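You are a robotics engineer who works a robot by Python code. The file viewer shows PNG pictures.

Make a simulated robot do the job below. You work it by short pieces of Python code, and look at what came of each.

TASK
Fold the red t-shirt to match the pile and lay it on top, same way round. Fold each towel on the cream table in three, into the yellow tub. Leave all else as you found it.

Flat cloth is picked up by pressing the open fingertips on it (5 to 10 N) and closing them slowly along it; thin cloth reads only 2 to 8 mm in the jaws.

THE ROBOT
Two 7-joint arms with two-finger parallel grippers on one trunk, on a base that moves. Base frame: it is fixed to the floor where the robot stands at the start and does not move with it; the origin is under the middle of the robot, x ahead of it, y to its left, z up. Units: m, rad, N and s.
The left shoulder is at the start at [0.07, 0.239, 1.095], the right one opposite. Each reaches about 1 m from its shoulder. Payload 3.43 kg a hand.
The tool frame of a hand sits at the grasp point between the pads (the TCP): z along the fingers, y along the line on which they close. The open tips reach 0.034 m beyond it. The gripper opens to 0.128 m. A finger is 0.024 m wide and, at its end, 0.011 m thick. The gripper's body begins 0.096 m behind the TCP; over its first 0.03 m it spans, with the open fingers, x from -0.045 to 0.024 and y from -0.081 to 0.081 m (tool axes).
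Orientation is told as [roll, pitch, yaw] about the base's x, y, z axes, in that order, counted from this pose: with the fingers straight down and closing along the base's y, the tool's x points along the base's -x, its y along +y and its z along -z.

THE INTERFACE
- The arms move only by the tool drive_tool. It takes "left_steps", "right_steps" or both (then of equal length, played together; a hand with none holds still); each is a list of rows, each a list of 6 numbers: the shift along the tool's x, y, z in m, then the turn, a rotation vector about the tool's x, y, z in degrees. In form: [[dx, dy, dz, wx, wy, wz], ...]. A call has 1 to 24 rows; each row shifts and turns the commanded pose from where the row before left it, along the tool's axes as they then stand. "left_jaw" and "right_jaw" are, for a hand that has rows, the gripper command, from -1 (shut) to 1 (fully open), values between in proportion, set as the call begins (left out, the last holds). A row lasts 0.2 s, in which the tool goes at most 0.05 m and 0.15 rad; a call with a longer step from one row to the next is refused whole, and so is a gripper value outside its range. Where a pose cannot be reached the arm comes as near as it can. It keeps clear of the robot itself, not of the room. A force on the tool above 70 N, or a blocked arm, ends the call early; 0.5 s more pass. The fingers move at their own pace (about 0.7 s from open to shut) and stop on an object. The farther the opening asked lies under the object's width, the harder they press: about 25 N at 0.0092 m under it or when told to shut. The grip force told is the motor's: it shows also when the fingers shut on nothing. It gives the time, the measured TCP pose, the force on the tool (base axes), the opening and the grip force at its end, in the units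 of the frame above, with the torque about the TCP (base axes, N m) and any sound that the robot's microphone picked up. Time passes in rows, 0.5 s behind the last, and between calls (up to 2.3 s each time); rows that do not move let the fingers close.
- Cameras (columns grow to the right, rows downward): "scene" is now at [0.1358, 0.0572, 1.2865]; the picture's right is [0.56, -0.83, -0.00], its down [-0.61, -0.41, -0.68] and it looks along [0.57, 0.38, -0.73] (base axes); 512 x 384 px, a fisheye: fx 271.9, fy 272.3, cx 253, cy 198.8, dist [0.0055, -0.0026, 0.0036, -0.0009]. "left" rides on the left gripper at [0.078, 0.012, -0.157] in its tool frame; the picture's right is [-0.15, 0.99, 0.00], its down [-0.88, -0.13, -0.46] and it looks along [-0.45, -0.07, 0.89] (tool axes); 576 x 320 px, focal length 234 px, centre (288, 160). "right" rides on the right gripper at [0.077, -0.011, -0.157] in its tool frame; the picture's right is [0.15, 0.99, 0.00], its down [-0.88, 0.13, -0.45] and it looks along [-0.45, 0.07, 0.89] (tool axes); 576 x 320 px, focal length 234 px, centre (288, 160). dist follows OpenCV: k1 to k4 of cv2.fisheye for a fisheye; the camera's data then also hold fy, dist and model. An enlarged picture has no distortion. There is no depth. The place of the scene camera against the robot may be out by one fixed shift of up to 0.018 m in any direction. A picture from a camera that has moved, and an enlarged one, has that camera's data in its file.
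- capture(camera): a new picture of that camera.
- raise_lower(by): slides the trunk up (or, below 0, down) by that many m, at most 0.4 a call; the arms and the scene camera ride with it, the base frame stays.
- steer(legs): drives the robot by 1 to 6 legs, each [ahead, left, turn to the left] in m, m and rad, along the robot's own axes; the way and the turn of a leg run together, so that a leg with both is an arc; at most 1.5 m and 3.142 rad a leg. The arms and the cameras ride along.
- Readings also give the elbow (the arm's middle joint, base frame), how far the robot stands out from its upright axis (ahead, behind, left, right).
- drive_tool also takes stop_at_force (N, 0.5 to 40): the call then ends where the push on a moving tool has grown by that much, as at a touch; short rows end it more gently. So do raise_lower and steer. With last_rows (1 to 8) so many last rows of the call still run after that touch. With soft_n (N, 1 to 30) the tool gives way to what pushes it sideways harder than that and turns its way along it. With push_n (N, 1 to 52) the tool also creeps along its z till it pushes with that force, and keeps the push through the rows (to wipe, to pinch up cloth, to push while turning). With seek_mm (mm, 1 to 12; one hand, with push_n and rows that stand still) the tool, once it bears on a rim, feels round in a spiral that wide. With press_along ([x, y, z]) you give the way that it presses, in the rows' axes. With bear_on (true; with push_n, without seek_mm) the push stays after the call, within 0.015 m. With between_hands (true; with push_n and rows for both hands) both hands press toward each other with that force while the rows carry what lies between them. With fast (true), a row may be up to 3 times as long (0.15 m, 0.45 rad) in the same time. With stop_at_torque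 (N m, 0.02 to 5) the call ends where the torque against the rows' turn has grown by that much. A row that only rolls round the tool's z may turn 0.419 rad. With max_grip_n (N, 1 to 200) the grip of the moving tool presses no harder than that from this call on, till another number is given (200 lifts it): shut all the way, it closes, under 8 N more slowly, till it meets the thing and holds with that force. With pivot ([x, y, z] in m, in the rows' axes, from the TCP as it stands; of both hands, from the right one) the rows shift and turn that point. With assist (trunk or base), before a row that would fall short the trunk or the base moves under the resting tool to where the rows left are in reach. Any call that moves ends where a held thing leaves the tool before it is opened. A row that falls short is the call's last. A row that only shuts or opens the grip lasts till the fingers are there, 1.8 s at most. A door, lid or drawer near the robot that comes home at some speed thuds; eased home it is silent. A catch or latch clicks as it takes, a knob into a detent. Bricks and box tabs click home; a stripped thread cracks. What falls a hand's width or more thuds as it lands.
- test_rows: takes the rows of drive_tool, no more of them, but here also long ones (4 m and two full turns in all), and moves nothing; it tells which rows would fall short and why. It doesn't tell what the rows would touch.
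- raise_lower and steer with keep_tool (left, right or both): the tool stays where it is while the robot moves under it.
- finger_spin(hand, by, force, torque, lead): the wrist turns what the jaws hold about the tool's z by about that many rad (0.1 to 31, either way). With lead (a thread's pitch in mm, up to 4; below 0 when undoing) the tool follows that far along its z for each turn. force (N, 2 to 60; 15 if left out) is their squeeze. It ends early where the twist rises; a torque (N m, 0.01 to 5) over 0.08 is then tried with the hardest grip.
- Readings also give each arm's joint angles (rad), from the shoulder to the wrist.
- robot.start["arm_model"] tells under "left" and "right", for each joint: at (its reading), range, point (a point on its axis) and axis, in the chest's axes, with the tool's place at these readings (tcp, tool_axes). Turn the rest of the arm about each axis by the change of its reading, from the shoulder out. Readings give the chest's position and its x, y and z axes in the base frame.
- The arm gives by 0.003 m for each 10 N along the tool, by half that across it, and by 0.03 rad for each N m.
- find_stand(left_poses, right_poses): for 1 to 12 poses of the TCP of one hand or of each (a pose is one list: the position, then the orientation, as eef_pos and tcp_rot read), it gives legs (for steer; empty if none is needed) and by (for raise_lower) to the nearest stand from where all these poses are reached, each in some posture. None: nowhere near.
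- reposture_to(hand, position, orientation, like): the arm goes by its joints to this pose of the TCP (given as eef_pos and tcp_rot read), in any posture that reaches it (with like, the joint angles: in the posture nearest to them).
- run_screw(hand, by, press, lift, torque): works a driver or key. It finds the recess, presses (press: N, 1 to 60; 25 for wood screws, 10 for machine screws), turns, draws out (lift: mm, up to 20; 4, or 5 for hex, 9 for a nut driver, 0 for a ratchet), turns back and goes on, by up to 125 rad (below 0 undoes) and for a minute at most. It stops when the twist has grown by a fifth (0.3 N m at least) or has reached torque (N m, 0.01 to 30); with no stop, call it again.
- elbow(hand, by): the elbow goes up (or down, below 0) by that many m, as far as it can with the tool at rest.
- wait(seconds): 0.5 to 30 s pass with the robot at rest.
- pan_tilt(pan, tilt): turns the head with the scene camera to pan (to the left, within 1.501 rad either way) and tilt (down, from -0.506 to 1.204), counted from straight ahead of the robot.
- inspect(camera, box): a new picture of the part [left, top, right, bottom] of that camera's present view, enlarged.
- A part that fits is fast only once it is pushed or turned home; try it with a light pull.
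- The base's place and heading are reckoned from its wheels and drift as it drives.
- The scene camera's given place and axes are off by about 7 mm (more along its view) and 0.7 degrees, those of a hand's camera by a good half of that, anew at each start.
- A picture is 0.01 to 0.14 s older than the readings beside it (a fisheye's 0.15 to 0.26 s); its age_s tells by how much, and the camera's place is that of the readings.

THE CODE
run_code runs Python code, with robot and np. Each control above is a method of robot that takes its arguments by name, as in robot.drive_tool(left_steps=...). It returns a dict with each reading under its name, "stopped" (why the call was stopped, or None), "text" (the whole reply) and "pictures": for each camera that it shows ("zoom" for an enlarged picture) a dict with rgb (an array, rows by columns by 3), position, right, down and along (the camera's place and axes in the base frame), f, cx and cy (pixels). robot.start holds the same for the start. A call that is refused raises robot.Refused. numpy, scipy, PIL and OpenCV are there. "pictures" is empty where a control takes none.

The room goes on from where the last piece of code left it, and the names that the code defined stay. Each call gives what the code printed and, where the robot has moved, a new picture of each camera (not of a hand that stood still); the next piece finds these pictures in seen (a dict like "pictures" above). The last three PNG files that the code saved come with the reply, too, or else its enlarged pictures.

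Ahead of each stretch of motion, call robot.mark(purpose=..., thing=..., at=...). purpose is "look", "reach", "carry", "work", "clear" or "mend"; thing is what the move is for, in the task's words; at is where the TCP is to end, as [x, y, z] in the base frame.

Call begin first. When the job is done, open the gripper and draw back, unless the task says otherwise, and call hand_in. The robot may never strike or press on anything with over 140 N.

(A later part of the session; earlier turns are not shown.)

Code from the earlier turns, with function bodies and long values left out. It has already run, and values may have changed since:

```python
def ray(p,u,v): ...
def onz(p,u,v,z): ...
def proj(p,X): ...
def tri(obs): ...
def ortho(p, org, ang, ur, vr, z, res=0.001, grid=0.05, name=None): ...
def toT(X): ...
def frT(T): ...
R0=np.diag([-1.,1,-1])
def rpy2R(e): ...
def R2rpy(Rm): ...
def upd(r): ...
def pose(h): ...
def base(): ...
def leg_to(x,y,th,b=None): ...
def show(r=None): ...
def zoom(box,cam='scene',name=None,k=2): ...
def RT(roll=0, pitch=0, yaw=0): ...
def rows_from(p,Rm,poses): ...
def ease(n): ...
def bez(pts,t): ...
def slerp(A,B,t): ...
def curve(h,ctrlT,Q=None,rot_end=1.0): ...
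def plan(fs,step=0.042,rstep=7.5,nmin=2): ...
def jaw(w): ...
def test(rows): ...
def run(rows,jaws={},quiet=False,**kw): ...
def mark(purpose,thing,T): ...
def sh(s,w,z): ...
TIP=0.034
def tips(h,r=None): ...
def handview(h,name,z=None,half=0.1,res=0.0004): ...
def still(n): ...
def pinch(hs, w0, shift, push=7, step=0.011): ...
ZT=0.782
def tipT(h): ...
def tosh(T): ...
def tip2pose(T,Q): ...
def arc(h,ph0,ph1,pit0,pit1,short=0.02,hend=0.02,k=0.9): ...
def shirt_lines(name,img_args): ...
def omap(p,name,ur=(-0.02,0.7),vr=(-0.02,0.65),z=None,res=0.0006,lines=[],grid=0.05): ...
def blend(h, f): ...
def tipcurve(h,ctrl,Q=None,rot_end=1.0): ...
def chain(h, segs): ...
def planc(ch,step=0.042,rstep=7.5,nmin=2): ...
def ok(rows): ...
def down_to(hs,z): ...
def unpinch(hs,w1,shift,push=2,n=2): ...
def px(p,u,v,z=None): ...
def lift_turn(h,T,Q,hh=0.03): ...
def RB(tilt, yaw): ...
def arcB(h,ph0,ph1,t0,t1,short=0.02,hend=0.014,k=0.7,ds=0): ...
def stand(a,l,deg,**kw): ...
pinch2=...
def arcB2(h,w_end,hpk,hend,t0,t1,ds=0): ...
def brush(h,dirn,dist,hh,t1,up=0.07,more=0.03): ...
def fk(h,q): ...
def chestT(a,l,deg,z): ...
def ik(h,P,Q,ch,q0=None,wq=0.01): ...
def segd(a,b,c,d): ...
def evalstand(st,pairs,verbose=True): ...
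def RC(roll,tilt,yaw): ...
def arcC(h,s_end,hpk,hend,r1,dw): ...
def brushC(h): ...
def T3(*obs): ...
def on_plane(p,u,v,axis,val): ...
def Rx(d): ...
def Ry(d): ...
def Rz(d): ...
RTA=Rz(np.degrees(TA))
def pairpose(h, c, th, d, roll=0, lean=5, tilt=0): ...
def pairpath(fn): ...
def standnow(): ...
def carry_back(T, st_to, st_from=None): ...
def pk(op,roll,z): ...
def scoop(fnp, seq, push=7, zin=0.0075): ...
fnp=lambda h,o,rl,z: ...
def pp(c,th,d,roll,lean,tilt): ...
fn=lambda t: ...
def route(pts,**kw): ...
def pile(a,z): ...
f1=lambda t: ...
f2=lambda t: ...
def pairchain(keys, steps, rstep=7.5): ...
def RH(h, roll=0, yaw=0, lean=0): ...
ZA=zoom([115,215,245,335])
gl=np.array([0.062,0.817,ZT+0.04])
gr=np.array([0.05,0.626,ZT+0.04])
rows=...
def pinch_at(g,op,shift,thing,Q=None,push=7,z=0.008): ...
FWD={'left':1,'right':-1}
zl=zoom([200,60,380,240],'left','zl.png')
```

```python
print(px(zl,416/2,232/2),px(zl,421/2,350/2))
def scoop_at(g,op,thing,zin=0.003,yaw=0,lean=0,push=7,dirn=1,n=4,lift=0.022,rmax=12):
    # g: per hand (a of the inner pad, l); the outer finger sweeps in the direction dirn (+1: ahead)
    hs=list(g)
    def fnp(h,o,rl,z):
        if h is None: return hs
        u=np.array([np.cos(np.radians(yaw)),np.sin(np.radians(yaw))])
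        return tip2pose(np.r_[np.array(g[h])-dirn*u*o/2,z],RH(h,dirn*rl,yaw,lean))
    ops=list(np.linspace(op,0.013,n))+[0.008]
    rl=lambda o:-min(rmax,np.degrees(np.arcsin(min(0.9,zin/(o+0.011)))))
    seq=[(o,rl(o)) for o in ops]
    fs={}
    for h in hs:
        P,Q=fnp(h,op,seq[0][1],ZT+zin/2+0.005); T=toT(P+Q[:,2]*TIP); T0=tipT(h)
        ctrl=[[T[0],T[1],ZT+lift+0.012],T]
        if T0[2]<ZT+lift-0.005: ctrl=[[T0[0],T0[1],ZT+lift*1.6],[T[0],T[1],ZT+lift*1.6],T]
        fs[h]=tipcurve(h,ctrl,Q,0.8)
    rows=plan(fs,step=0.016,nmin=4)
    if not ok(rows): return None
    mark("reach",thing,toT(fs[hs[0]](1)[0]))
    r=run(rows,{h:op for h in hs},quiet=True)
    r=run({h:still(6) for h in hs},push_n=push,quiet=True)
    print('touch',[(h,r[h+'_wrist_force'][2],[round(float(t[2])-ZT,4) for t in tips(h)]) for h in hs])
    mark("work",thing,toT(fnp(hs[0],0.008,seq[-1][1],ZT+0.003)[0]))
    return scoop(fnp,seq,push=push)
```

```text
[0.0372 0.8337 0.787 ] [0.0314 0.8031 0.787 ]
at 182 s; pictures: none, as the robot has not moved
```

```python
mark("mend","the blue towel",[0.06,0.814,ZT+0.06])
r=run(plan({'left':tipcurve('left',[[0.068,0.814,ZT+0.02],[0.06,0.814,ZT+0.025]])},step=0.015),quiet=True)
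r=scoop_at({'left':[0.073,0.814]},0.047,"the blue towel",zin=0.0055,lift=0.015,rmax=15)
zl=zoom([200,60,380,240],'left','zl.png')
```

```text
TEST: left hand would fall short: row 3 (row 3: joint 4 at its end (1 is at the shoulder); short by 0.008 m and 0.035 rad; the last pose is in reach with the trunk moved by 0.05 m; with assist the robot looks for a place from which the rows are in reach)
at 183 s; pictures: scene, left, zl.png
```

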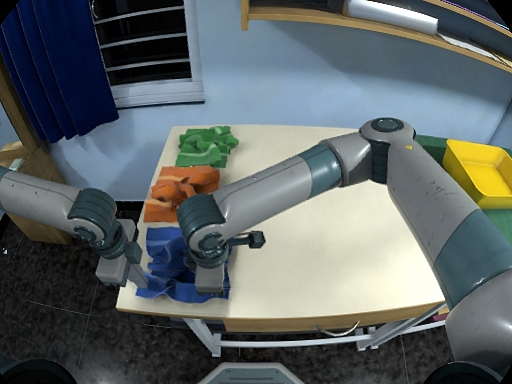

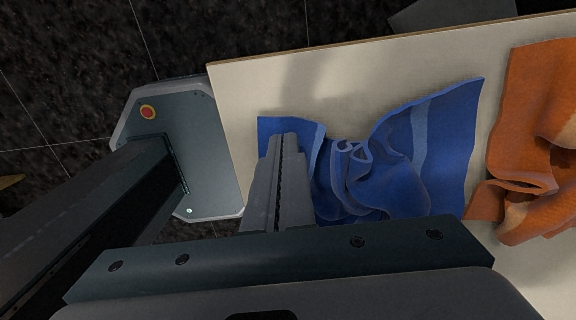

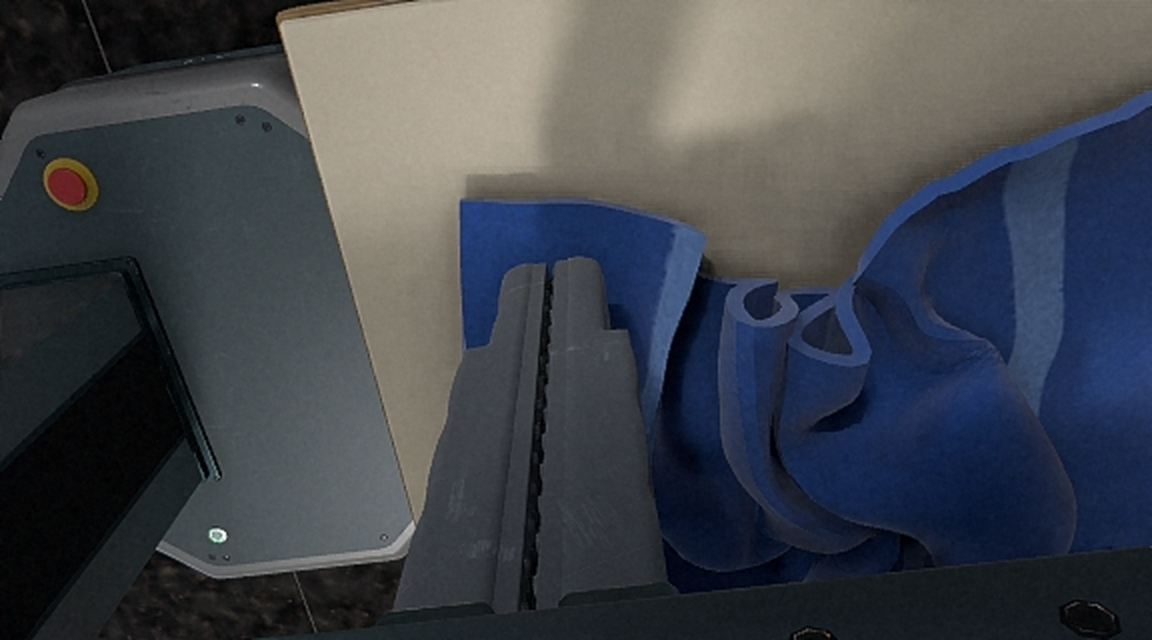

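```python
r=upd(robot.raise_lower(by=0.07,keep_tool='both')); show()
r=scoop_at({'left':[0.074,0.814]},0.047,"the blue towel",zin=0.0055,lift=0.015,rmax=15)
zl=zoom([200,60,380,240],'left','zl.png')
```

```text
t 184.6 stopped None base [-0.3179  0.5577] -0.003 chest z 1.2686 out [0.56, 0.3, 0.64, 0.32]
  left T [0.062  0.8139 0.8383] rpy [  0.1   0.  -90. ] F [-0.4, 0.5, 0.5] w 0.0006 g 0.0 elb [0.0402 1.1134 1.229 ] q [1.496, 0.899, -2.19, 2.363, 1.014, -1.152, 0.035]
  right T [0.0644 0.6288 0.8172] rpy [ 0.4  0.  90.2] F [-4.2, -2.5, 8.9] w 0.005 g 25.0 elb [0.1622 0.3163 1.141 ] q [1.293, 0.072, -1.916, 1.951, 1.173, -1.347, 0.393]
touch [('left', 4.8, [-0.0012, 0.004])]
[('left', 0.0363, 6.9, [-0.0012, 0.0037])]
t 189.0 stopped stopped in row 2 (left hand): the held thing left the tool; the commanded pose is now the measured one base [-0.3178  0.5578] -0.003 chest z 1.2692 out [0.56, 0.3, 0.65, 0.32]
  left T [0.0567 0.8142 0.8173] rpy [  8.   -0.1 -89.8] F [-0.9, 0.2, 0.8] w 0.0232 g 0.1 elb [0.0267 1.1202 1.194 ] q [1.365, 0.922, -2.166, 2.414, 0.73, -1.218, 0.155]
  right T [0.065  0.6288 0.8179] rpy [ 0.6  0.1 90.2] F [-2.3, -0.8, 2.7] w 0.005 g 25.2 elb [0.1619 0.3153 1.142 ] q [1.293, 0.072, -1.916, 1.951, 1.176, -1.347, 0.391]
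  >> left joints allow a turn about the tool's z of: [3.316, -3.142]
  >> stopped in row 2 (left hand): the held thing left the tool; the commanded pose is now the measured one
[('left', 0.0232, 0.8, [-0.0008, 0.004])]
t 189.0 stopped stopped in row 2 (left hand): the held thing left the tool; the commanded pose is now the measured one base [-0.3178  0.5578] -0.003 chest z 1.2692 out [0.56, 0.3, 0.65, 0.32]
  left T [0.0567 0.8142 0.8173] rpy [  8.   -0.1 -89.8] F [-0.9, 0.2, 0.8] w 0.0232 g 0.1 elb [0.0267 1.1202 1.194 ] q [1.365, 0.922, -2.166, 2.414, 0.73, -1.218, 0.155]
  right T [0.065  0.6288 0.8179] rpy [ 0.6  0.1 90.2] F [-2.3, -0.8, 2.7] w 0.005 g 25.2 elb [0.1619 0.3153 1.142 ] q [1.293, 0.072, -1.916, 1.951, 1.176, -1.347, 0.391]
  >> left joints allow a turn about the tool's z of: [3.316, -3.142]
  >> stopped in row 2 (left hand): the held thing left the tool; the commanded pose is now the measured one
at 189 s; pictures: scene, left, zl.png
```

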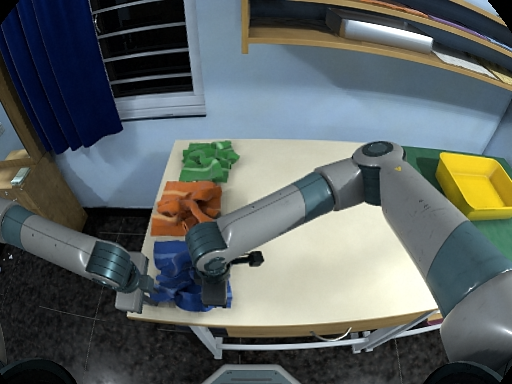

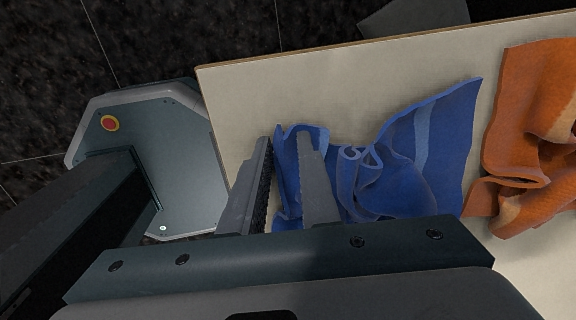

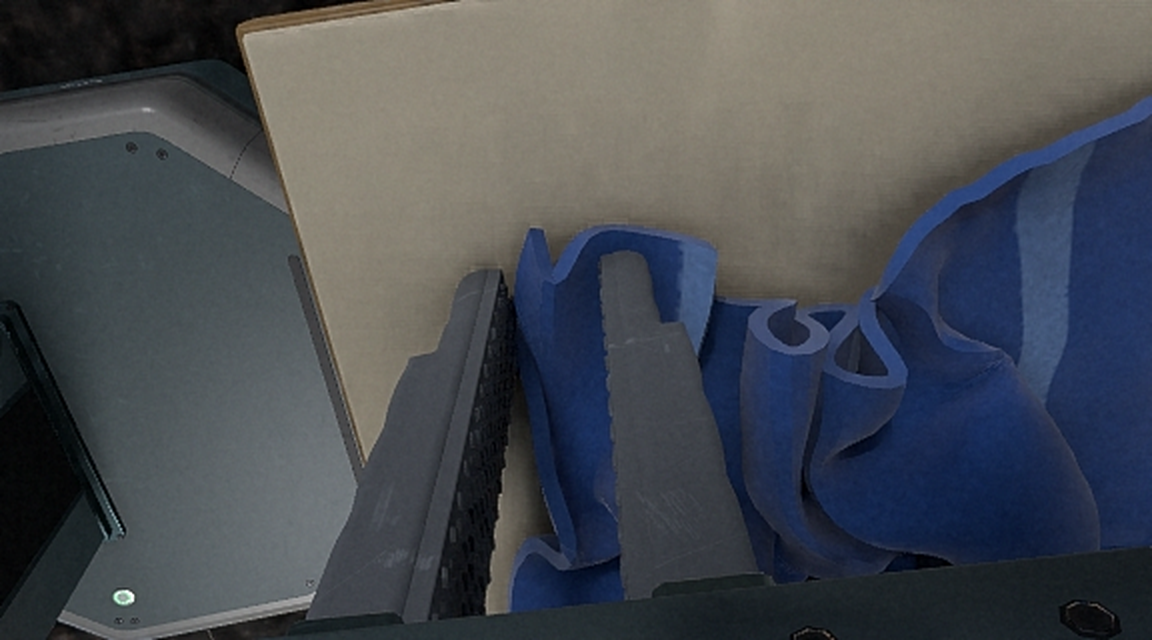

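```python
def scoop(fnp,seq,push=7):
    hs=fnp(None,0,0,0)
    zz=lambda o,r: ZT+(o+0.011)/2*np.sin(np.radians(abs(r)))
    for (o0,r0),(o1,r1) in zip(seq[:-1],seq[1:]):
        last=(o1,r1)==seq[-1]
        rows={h:rows_from(*fnp(h,o0,r0,zz(o0,r0)),[fnp(h,o1,r1,zz(o1,r1))])+still(2 if last else 1) for h in hs}
        r=run(rows,{h:(0 if last else o1) for h in hs},quiet=True,push_n=push)
        print([(h,r[h+'_grip_width'],r[h+'_wrist_force'][2],[round(float(t[2])-ZT,4) for t in tips(h)]) for h in hs])
        if r['stopped'] and 'left the tool' not in r['stopped']: break
    show(r); return r
r=run({'left':[[0,0.005,0,0,0,0]]+still(1)},{'left':0.014},quiet=True,push_n=7)
r=run({'left':[[0,0.003,0,0,0,0]]+still(2)},{'left':0},push_n=7)
zl=zoom([200,60,380,240],'left','zl.png')
```

```text
t 190.9 stopped None base [-0.3179  0.5577] -0.003 chest z 1.2695 out [0.56, 0.3, 0.65, 0.32]
  left T [0.0623 0.814  0.8169] rpy [  7.8  -0.2 -90. ] F [-4.4, -2.6, 6.7] w 0.0059 g 14.2 elb [0.0267 1.1202 1.196 ] q [1.37, 0.92, -2.161, 2.396, 0.747, -1.203, 0.136]
  right T [0.0645 0.6288 0.8179] rpy [ 0.3  0.  90.2] F [0.2, 0.8, 2.7] w 0.005 g 24.9 elb [0.1619 0.3153 1.1409] q [1.293, 0.072, -1.916, 1.951, 1.171, -1.349, 0.394]
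  >> left joints allow a turn about the tool's z of: [3.316, -3.84]
at 191 s; pictures: scene, left, zl.png
```

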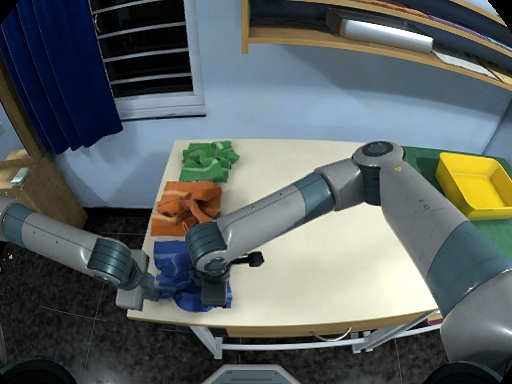

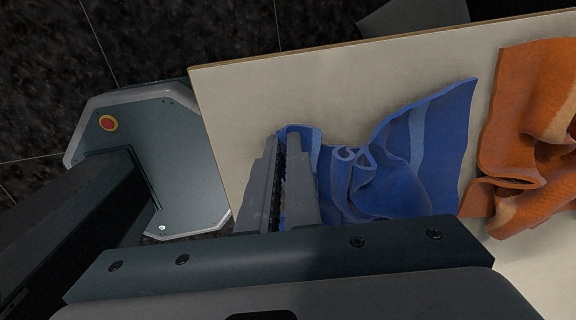

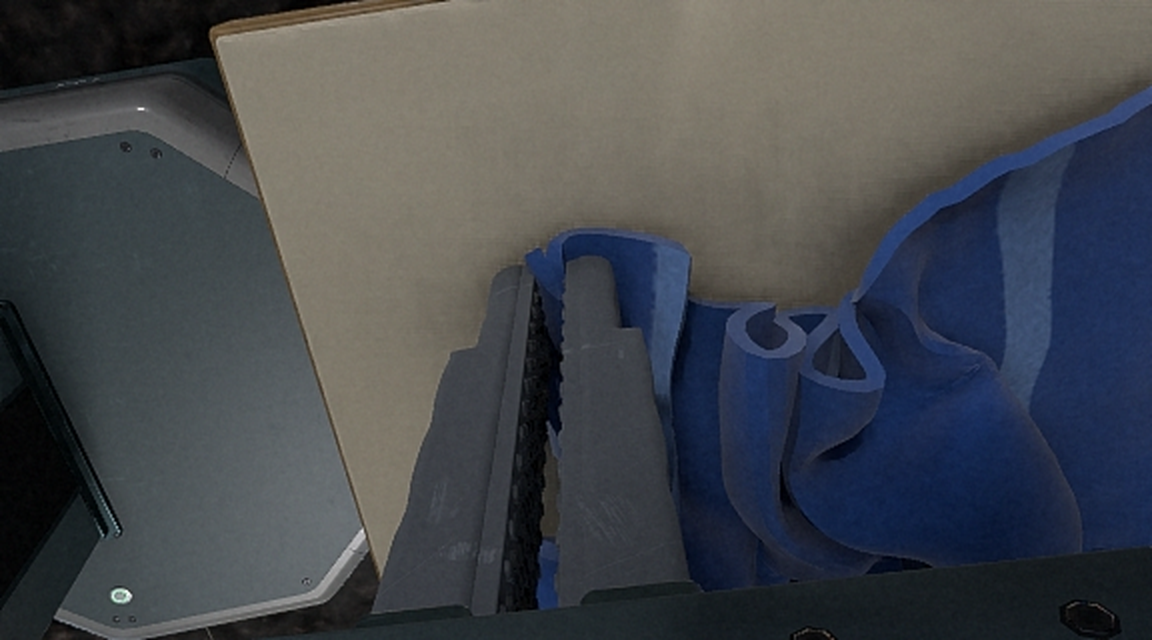

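```python
def mid(): return (tipT('left')+tipT('right'))/2
def half(): return np.linalg.norm(tipT('left')-tipT('right'))/2
c0=mid(); d0=half(); LC=0.48
fn=lambda t:(bez([c0,c0+[0.03,0,0.2],[0.2,0.70,ZT+0.40],[0.25,0.6,ZT+0.46],[0.40,LC,ZT+0.46]],t),90,d0+(0.108-d0)*min(1,t*2.5),-45*t,0,0)
rows=plan(pairpath(fn),step=0.042); print(len(rows['left']))
if ok(rows):
    mark("carry","the blue towel",[0.38,LC+0.108,ZT+0.48])
    r=run(rows)
    Zc=zoom([170,20,390,240],name='zc.png',k=2)
```

```text
21
TEST: left hand would fall short: row 4, 5, 6, 7 (row 4: joint 4 at its end (1 is at the shoulder); short by 0.031 m and 0.035 rad; another posture of the arm reaches the last pose; with assist the robot looks for a place from which the rows are in reach)
at 191 s; pictures: scene
```

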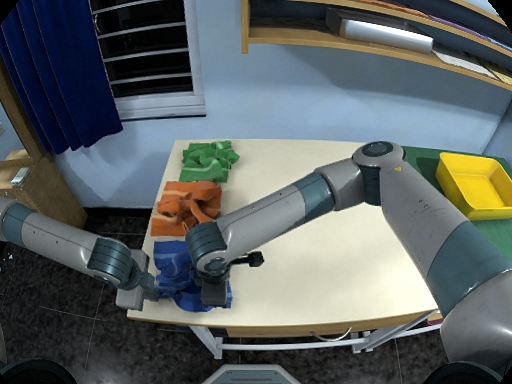

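```python
fn=lambda t:(bez([c0,c0+[0.08,0,0.15],[0.22,0.70,ZT+0.38],[0.28,0.6,ZT+0.46],[0.40,LC,ZT+0.46]],t),90,d0+(0.108-d0)*min(1,t*2.5),-45*t**2,0,0)
rows=plan(pairpath(fn),step=0.042); print(len(rows['left']))
if ok(rows):
    mark("carry","the blue towel",[0.38,LC+0.108,ZT+0.48])
    r=run(rows)
    Zc=zoom([170,20,390,240],name='zc.png',k=2)
```

```text
22
t 196.7 stopped None base [-0.3179  0.5577] -0.003 chest z 1.269 out [0.73, 0.3, 0.42, 0.56]
  left T [0.3764 0.5871 1.2648] rpy [ 45.    0.5 -89.8] F [1.3, 2.1, 1.3] w 0.0053 g 25.3 elb [0.1159 0.9111 1.47  ] q [2.094, 0.347, -1.798, 1.833, 1.239, -1.349, -0.019]
  right T [0.3777 0.3719 1.2643] rpy [-45.    0.   90.1] F [-0.2, 1.8, 0.9] w 0.0047 g 25.4 elb [0.0778 0.0629 1.385 ] q [1.911, 0.707, -1.559, 1.965, 1.147, -1.443, -0.293]
  >> left joints allow a turn about the tool's z of: [2.967, -3.491]
  >> right joints allow a turn about the tool's z of: [3.665, -2.793]
at 197 s; pictures: scene, right, left, zc.png
```

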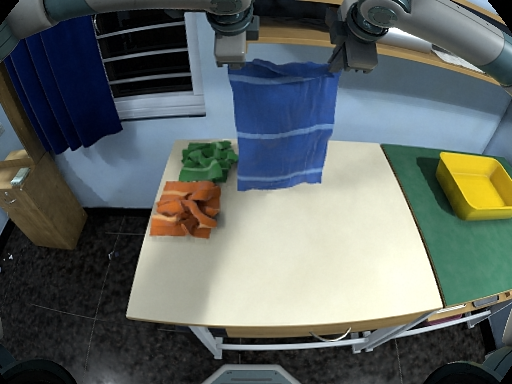

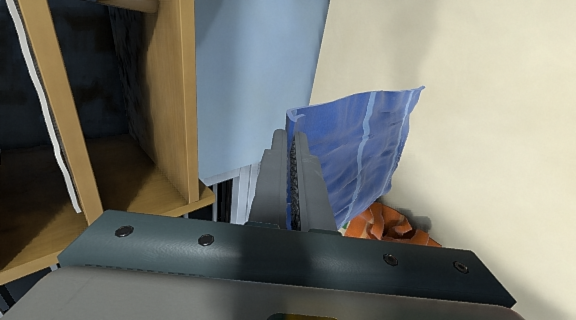

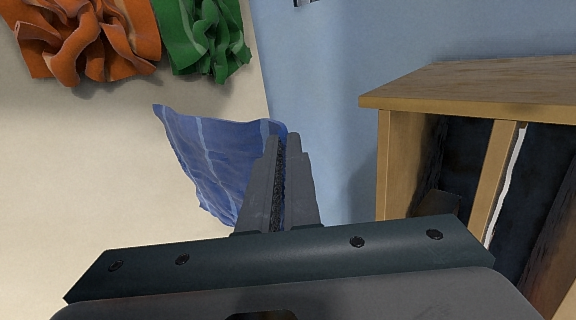

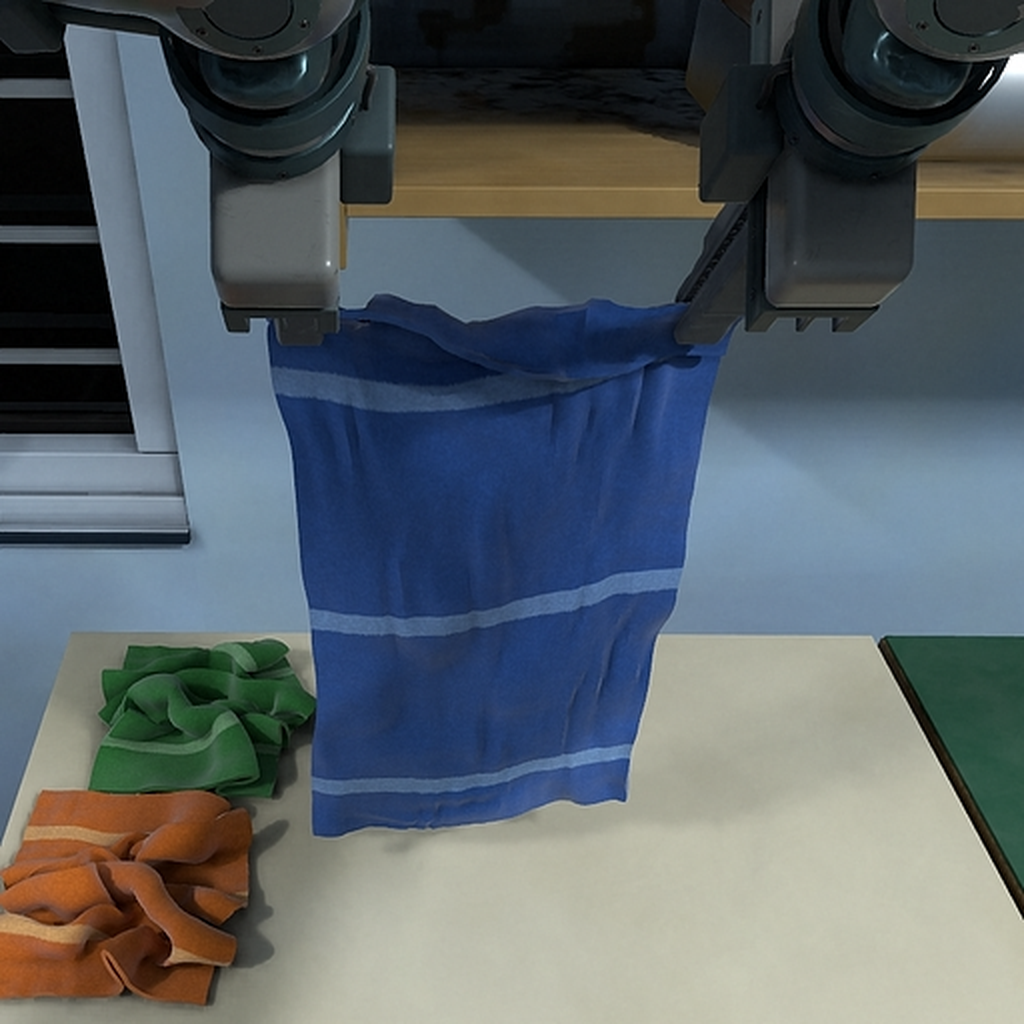

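```python
print('BL',T3((Zc,314/2,836/2),(seen['left'],153,104)),'BR',T3((Zc,627/2,800/2),(seen['right'],425,87)))
print('mid stripe L',T3((Zc,310/2,620/2),(seen['left'],199,119)),'R',T3((Zc,682/2,578/2),(seen['right'],373,92)))
print(tipT('left'),tipT('right'),ZT)
```

```text
BL (array([0.4064, 0.5964, 0.8297]), [0.0038, 0.0038]) BR (array([0.4109, 0.337 , 0.8644]), [0.0018, 0.0018])
mid stripe L (array([0.4011, 0.5897, 1.0545]), [0.0038, 0.0038]) R (array([0.4152, 0.3402, 1.074 ]), [0.0018, 0.0018])
[0.4004 0.5874 1.2407] [0.4018 0.372  1.2402] 0.782
at 197 s; pictures: none, as the robot has not moved
```

```python
c0=mid(); d0=half()
keys=[(c0,90,d0,-45,0,0),([[0.47,LC,1.24],[0.51,LC,1.205]],90,0.113,-50,0,0),([[0.40,LC,1.11],[0.22,LC,0.93],[0.15,LC,ZT+0.05],[0.072,LC,ZT+0.02]],90,0.113,0,0,0)]
rows=pairchain(keys,[0.035,0.036]); print(len(rows['left']))
if ok(rows):
    mark("work","the blue towel",[0.072,LC+0.113,ZT+0.055])
    r=run(rows)
    Zc=zoom([160,140,390,340]); omap(Zc,'o0.png',ur=(0.0,0.56),vr=(0.25,0.72),z=ZT+0.003)
```

```text
30
t 207.2 stopped None base [-0.3179  0.5577] -0.003 chest z 1.27 out [0.56, 0.3, 0.42, 0.59]
  left T [0.0741 0.5917 0.8351] rpy [  0.1  -0.5 -90. ] F [0.9, 0.1, 0.1] w 0.005 g 24.9 elb [0.1654 0.8953 1.196 ] q [1.428, 0.304, -2.044, 2.168, 1.138, -1.229, 0.408]
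  right T [0.0712 0.3682 0.8372] rpy [ 0.1 -0.3 90. ] F [0.4, 0.5, 0.0] w 0.0047 g 25.2 elb [0.0617 0.0409 1.161 ] q [1.264, 0.768, -1.876, 2.321, 1.042, -1.356, 0.072]
  >> left joints allow a turn about the tool's z of: [3.665, -2.967]
  >> right joints allow a turn about the tool's z of: [3.142, -3.316]
at 207 s; pictures: scene, right, left, o0.png
```

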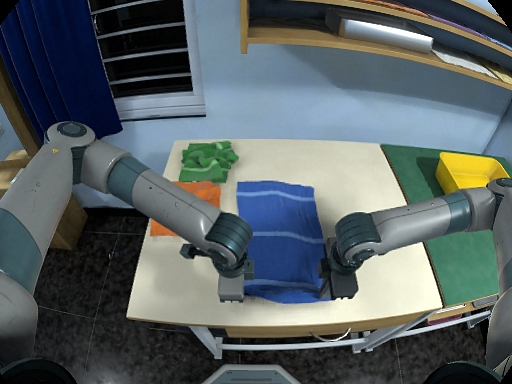

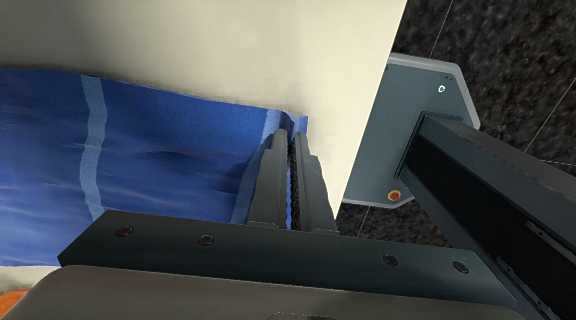

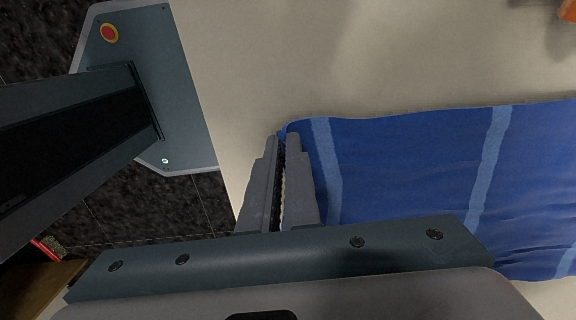

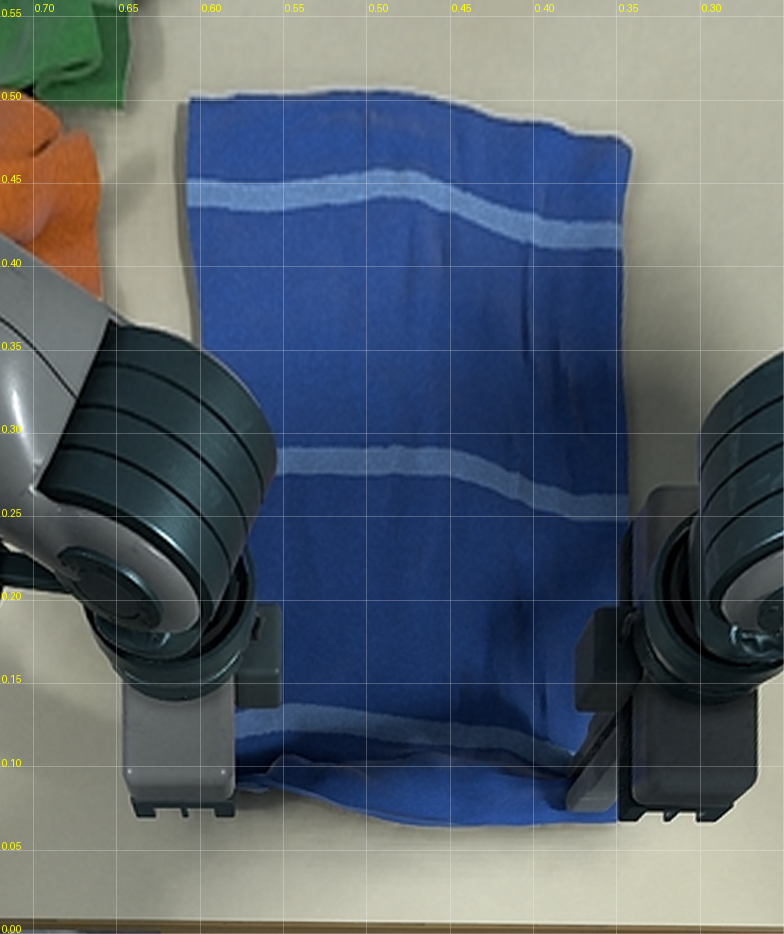

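```python
def arcT(h,a_end,hpk,hend,roll1,l_end=None,T0=None,Q0=None):
    T0=tipT(h) if T0 is None else T0; Q0=pose(h)[1] if Q0 is None else Q0; Q1=RH(h,roll1)
    le=T0[1] if l_end is None else l_end
    def f(t):
        ph=np.pi*t
        return tip2pose([T0[0]+(a_end-T0[0])*(1-np.cos(ph))/2,T0[1]+(le-T0[1])*t,T0[2]+(ZT+hend-T0[2])*t+hpk*np.sin(ph)],slerp(Q0,Q1,t))
    return f
TL=np.array([0.048,0.591,ZT+0.015]); TR=np.array([0.069,0.367,ZT+0.017])
ch={'left':[tipcurve('left',[TL]),arcT('left',0.252,0.07,0.016,15,T0=TL)],'right':[tipcurve('right',[TR]),arcT('right',0.238,0.062,0.016,15,T0=TR)]}
rows=planc(ch,step=[0.012,0.028]); print(len(rows['left']))
if ok(rows):
    mark("work","the blue towel",[0.26,0.591,ZT+0.05])
    r=run(rows)
    TLN=[[[x,0.33],[x,0.63]] for x in(0.168,0.311)]
    Zc=zoom([160,140,390,340]); omap(Zc,'o0.png',ur=(0.05,0.56),vr=(0.25,0.72),z=ZT+0.005,lines=TLN)
    omap(robot.capture(camera='left')['pictures']['left'],'o1.png',ur=(0.1,0.5),vr=(0.45,0.7),z=ZT+0.005,lines=TLN,grid=0.02)
    omap(robot.capture(camera='right')['pictures']['right'],'o2.png',ur=(0.1,0.5),vr=(0.27,0.52),z=ZT+0.005,lines=TLN,grid=0.02)
```

```text
19
t 211.7 stopped None base [-0.3179  0.5577] -0.003 chest z 1.2695 out [0.7, 0.3, 0.39, 0.53]
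  left T [0.2603 0.5905 0.831 ] rpy [-14.8   0.4 -90.1] F [0.2, -0.6, -0.1] w 0.005 g 25.3 elb [0.1703 0.8661 1.193 ] q [1.412, 0.239, -1.901, 1.384, 1.721, -1.293, -0.457]
  right T [0.246  0.3668 0.8305] rpy [14.8  0.4 90. ] F [0.1, -0.3, 0.4] w 0.0047 g 25.0 elb [0.117  0.1098 1.178 ] q [1.342, 0.574, -1.784, 1.576, 1.587, -1.379, -0.574]
  >> left joints allow a turn about the tool's z of: [2.443, -3.665]
  >> right joints allow a turn about the tool's z of: [3.491, -2.269]
at 212 s; pictures: scene, right, left, o0.png, o1.png, o2.png
```

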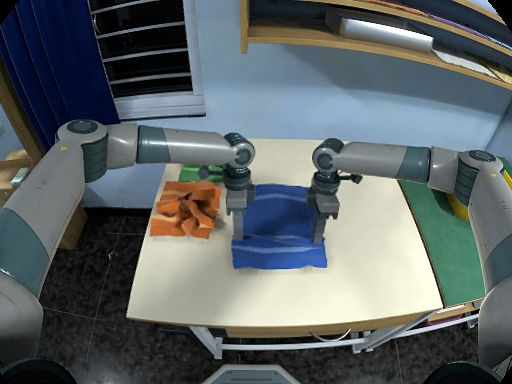

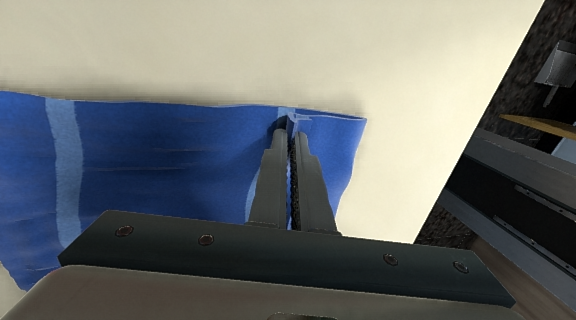

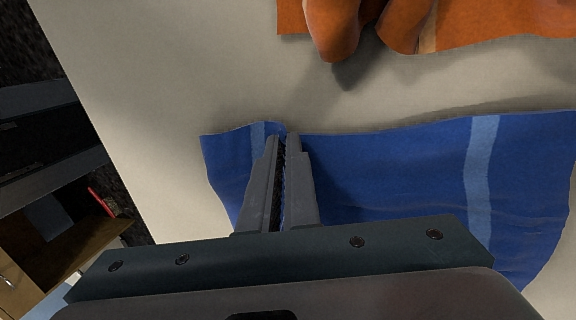

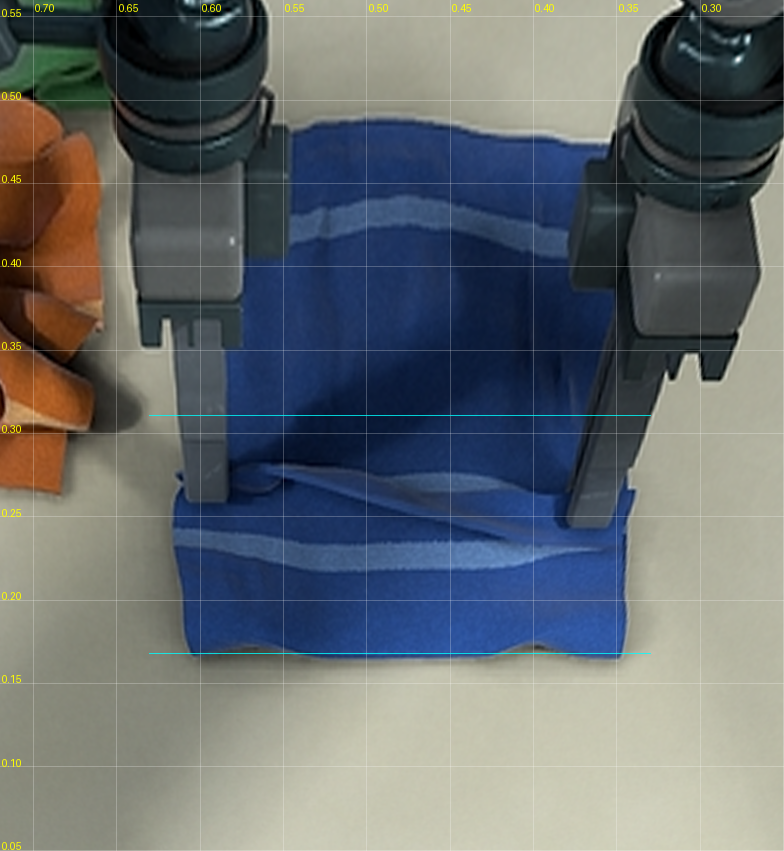

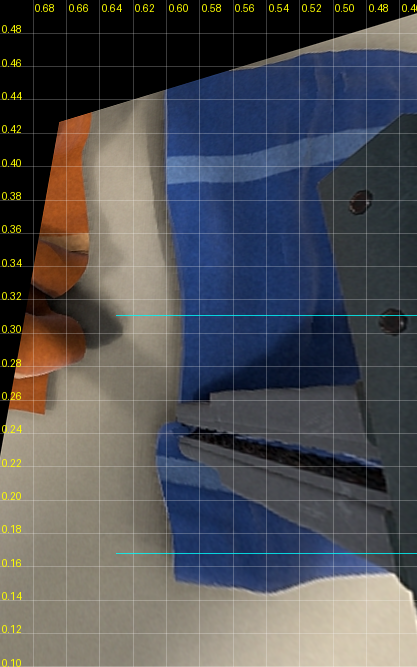

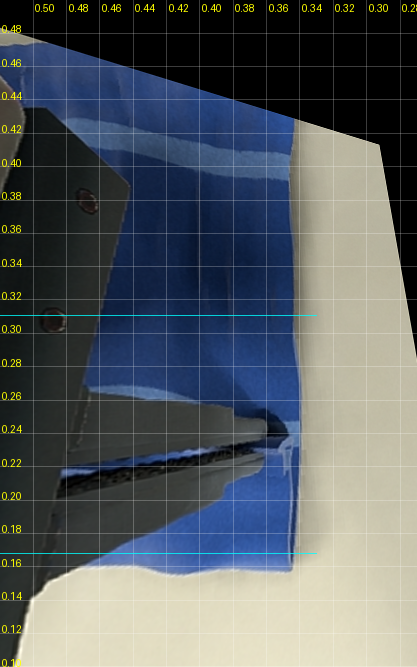

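```python
def fwd(d): return plan({h:tipcurve(h,[tipT(h)+[d[h],0,0]]) for h in d},step=0.012)
mark("work","the blue towel",[0.272,0.591,ZT+0.05])
r=run(fwd({'left':0.011,'right':0.014}),quiet=True)
def brushT(h,dirn,dist,hh,endc):
    T=tipT(h); u=np.array([dirn,0,0.]); B=np.array([T[0],T[1],ZT+hh])
    return chain(h,[([B+0.016*u+[0,0,0.002]],RH(h,dirn*5)),([B+dist*u],RH(h,-dirn*2)),([B+(dist+0.02)*u+[0,0,0.004]]+endc,RH(h,0))])
gl=np.array([0.428,0.582,ZT+0.035]); gr=np.array([0.428,0.366,ZT+0.035])
rows=planc({'left':brushT('left',1,0.055,0.011,[gl+[-0.04,0,0.02],gl]),'right':brushT('right',1,0.065,0.011,[gr+[-0.04,0,0.02],gr])},step=[0.008,0.014,0.035])
print(len(rows['left']))
if ok(rows):
    mark("reach","the blue towel",gl+[0,0,TIP])
    r=run(rows,{'left':0.028,'right':0.028})
    Zc=zoom([160,140,390,340]); omap(Zc,'o0.png',ur=(0.05,0.56),vr=(0.25,0.72),z=ZT+0.005,lines=TLN)
    omap(robot.capture(camera='left')['pictures']['left'],'o1.png',ur=(0.13,0.53),vr=(0.45,0.7),z=ZT+0.004,lines=TLN,grid=0.02)
    omap(robot.capture(camera='right')['pictures']['right'],'o2.png',ur=(0.13,0.53),vr=(0.27,0.52),z=ZT+0.004,lines=TLN,grid=0.02)
```

```text
11
t 215.3 stopped None base [-0.3179  0.5577] -0.003 chest z 1.2689 out [0.81, 0.3, 0.32, 0.45]
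  left T [0.4284 0.5816 0.8512] rpy [ -0.3   0.  -90.1] F [0.1, 0.4, -0.2] w 0.0282 g 0.1 elb [0.1767 0.7889 1.193 ] q [1.414, 0.061, -1.843, 0.845, 1.641, -1.255, -0.773]
  right T [0.4281 0.3652 0.8509] rpy [ 0.3 -0.1 90.1] F [-0.7, -0.3, 0.0] w 0.0276 g 0.0 elb [0.1527 0.1864 1.187 ] q [1.379, 0.38, -1.724, 1.049, 1.527, -1.288, -0.888]
  >> left joints allow a turn about the tool's z of: [2.094, -3.84]
  >> right joints allow a turn about the tool's z of: [3.84, -2.094]
at 215 s; pictures: scene, right, left, o0.png, o1.png, o2.png
```

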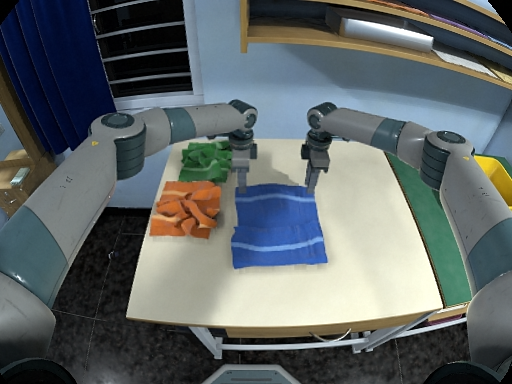

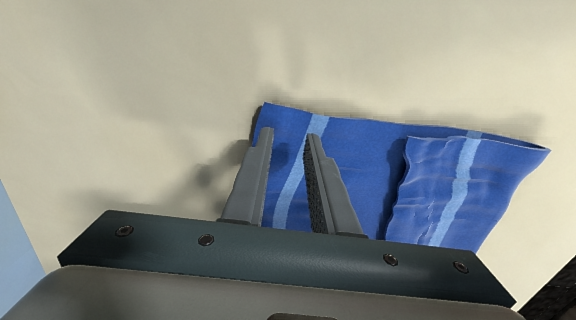

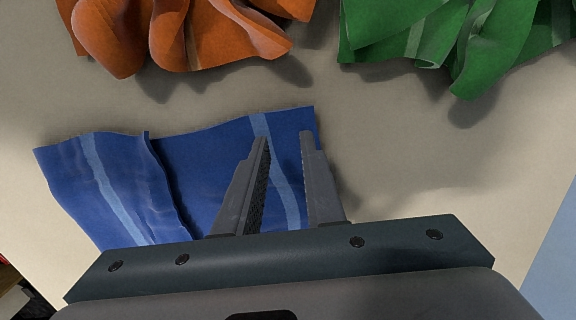

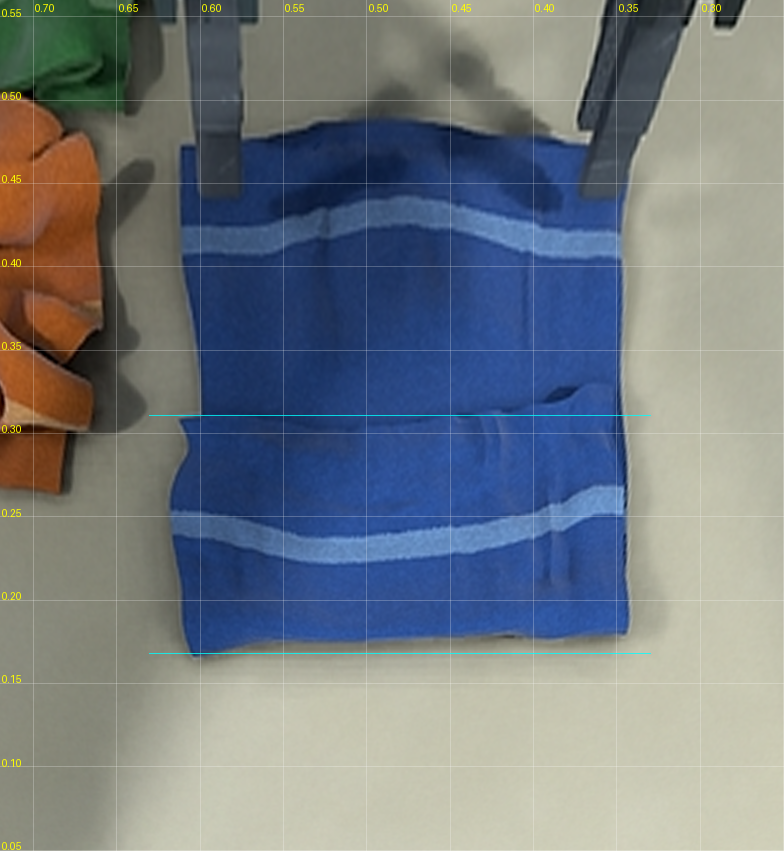

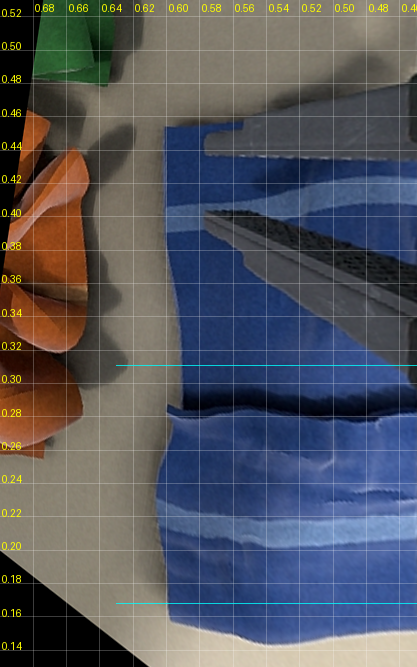

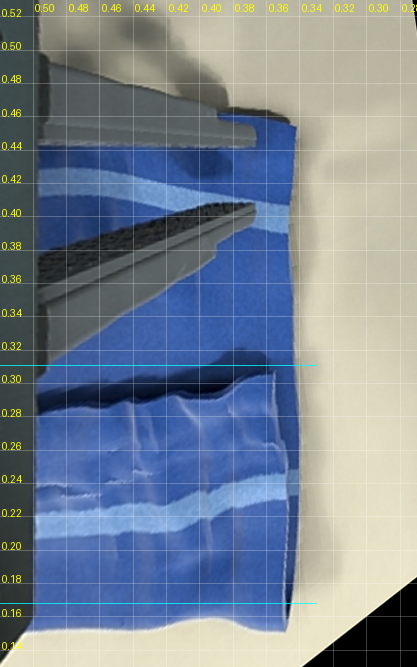

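```python
r=scoop_at({'left':[0.421,0.583],'right':[0.421,0.364]},0.043,"the blue towel",zin=0.002,dirn=-1,rmax=3)
zl=zoom([200,60,380,240],'left','zl.png'); zr=zoom([200,60,380,240],'right','zr.png')
```

```text
touch [('left', 6.9, [0.0021, 0.0002]), ('right', 7.6, [-0.0003, 0.0017])]
[('left', 0.0325, 7.5, [0.002, 0.0004]), ('right', 0.0319, 6.0, [-0.0, 0.0017])]
[('left', 0.0214, 5.4, [0.0021, 0.0008]), ('right', 0.0214, 5.4, [0.0004, 0.0018])]
[('left', 0.0105, 7.9, [0.002, 0.0011]), ('right', 0.0121, 6.4, [0.0006, 0.0017])]
[('left', 0.0047, 7.0, [0.0019, 0.0013]), ('right', 0.0047, 7.3, [0.001, 0.0016])]
t 222.8 stopped None base [-0.3179  0.5577] -0.003 chest z 1.269 out [0.82, 0.3, 0.3, 0.43]
  left T [0.4272 0.584  0.8176] rpy [ -2.3  -0.1 -90.2] F [2.6, 0.6, 7.0] w 0.0047 g 25.6 elb [0.1699 0.7691 1.165 ] q [1.344, 0.016, -1.81, 0.705, 1.632, -1.267, -0.867]
  right T [0.4292 0.3645 0.8173] rpy [ 2.3  0.  90. ] F [4.4, 1.5, 7.3] w 0.0047 g 24.6 elb [0.1535 0.2072 1.162 ] q [1.319, 0.33, -1.702, 0.92, 1.527, -1.29, -0.963]
  >> left joints allow a turn about the tool's z of: [2.094, -3.84]
  >> right joints allow a turn about the tool's z of: [4.014, -1.92]
at 223 s; pictures: scene, right, left, zl.png, zr.png
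```

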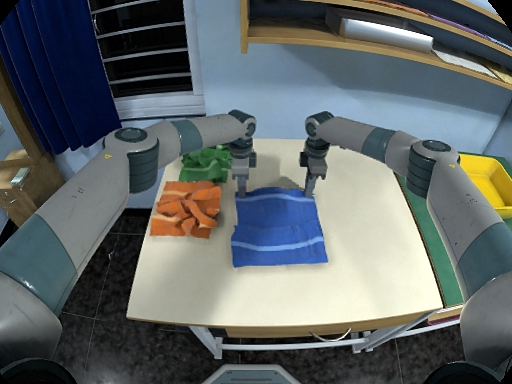

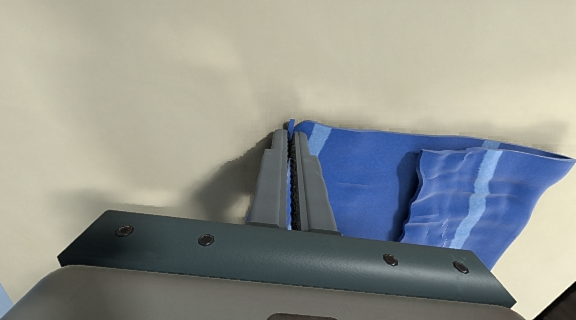

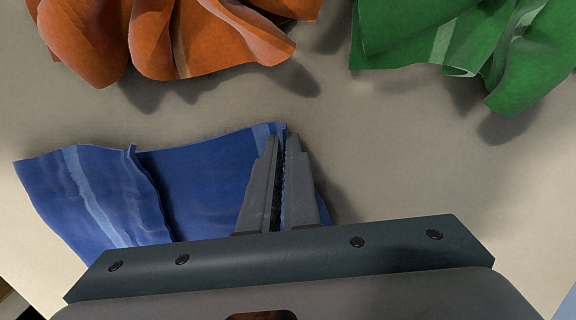

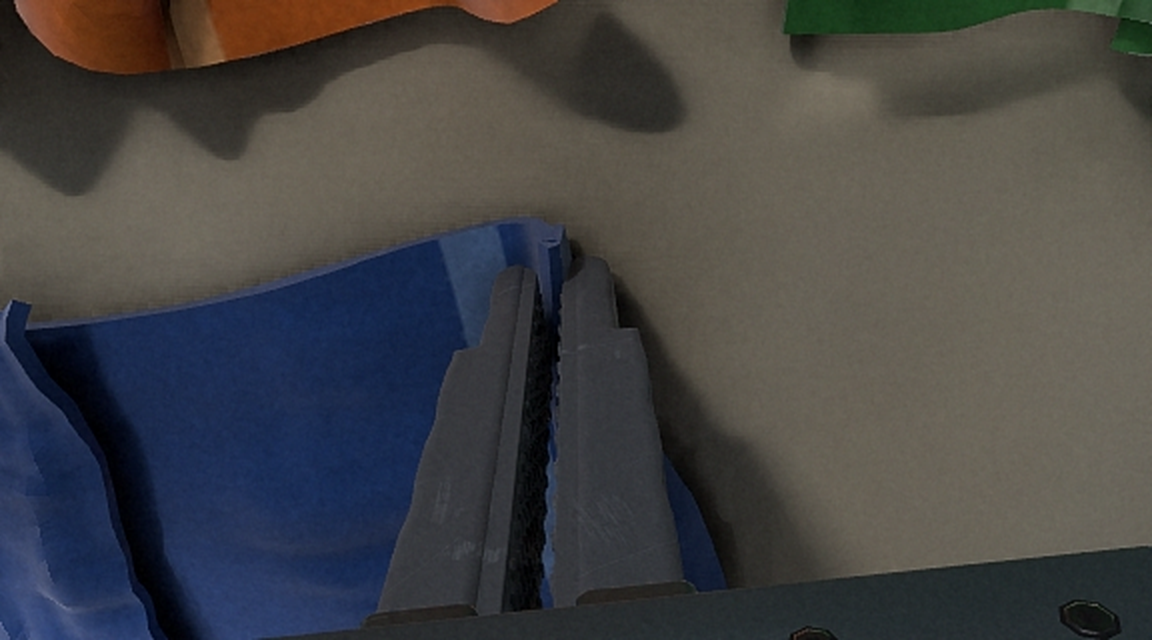

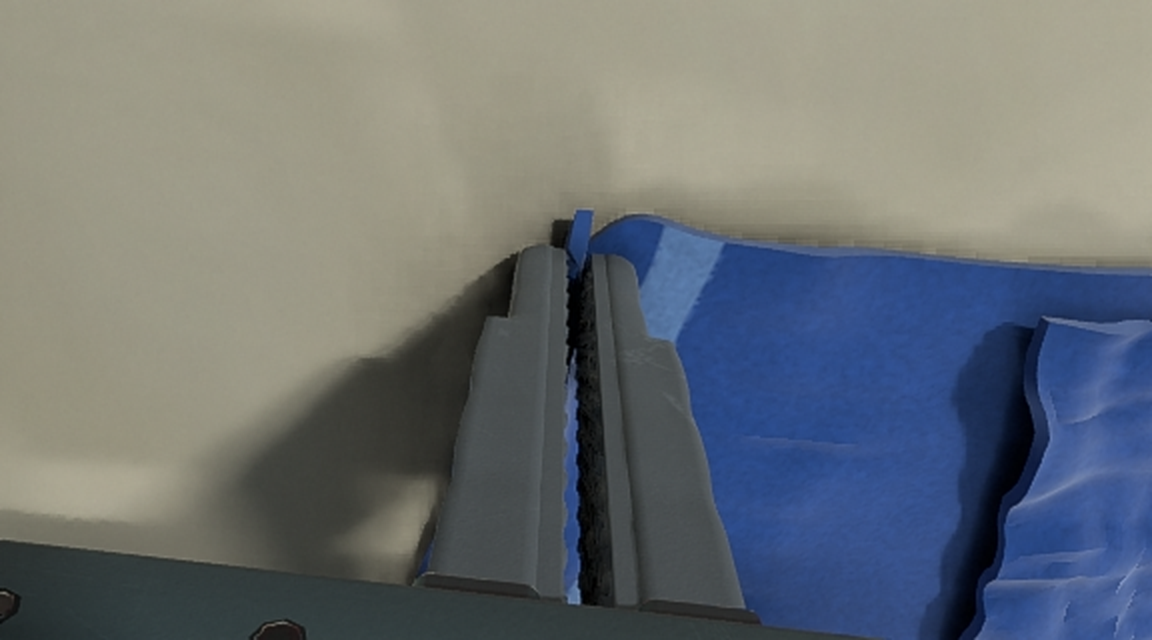

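```python
rows=plan({'left':arcT('left',0.21,0.075,0.022,-15,0.586),'right':arcT('right',0.21,0.075,0.022,-15,0.362)},step=0.028); print(len(rows['left']))
if ok(rows):
    mark("work","the blue towel",[0.2,0.586,ZT+0.055])
    r=run(rows)
    Zc=zoom([190,170,370,320]); omap(Zc,'o0.png',ur=(0.1,0.42),vr=(0.25,0.72),z=ZT+0.01,lines=TLN)
    omap(robot.capture(camera='left')['pictures']['left'],'o1.png',ur=(0.1,0.42),vr=(0.45,0.7),z=ZT+0.008,lines=TLN,grid=0.02)
    omap(robot.capture(camera='right')['pictures']['right'],'o2.png',ur=(0.1,0.42),vr=(0.27,0.52),z=ZT+0.008,lines=TLN,grid=0.02)
```

```text
17
t 227.6 stopped None base [-0.3179  0.5577] -0.003 chest z 1.2695 out [0.56, 0.3, 0.41, 0.59]
  left T [0.2005 0.5845 0.8355] rpy [ 14.4  -0.3 -90. ] F [-0.1, 0.6, 1.1] w 0.0047 g 24.8 elb [0.1658 0.8962 1.199 ] q [1.431, 0.307, -2.002, 1.974, 0.979, -1.253, 0.281]
  right T [0.1994 0.3613 0.8343] rpy [-14.4   0.   89.8] F [-0.5, 0.4, 1.2] w 0.0043 g 25.0 elb [0.0704 0.0475 1.17  ] q [1.293, 0.749, -1.847, 2.122, 0.874, -1.278, -0.035]
  >> left joints allow a turn about the tool's z of: [3.665, -3.665]
  >> right joints allow a turn about the tool's z of: [4.014, -3.316]
at 228 s; pictures: scene, right, left, o0.png, o1.png, o2.png
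```

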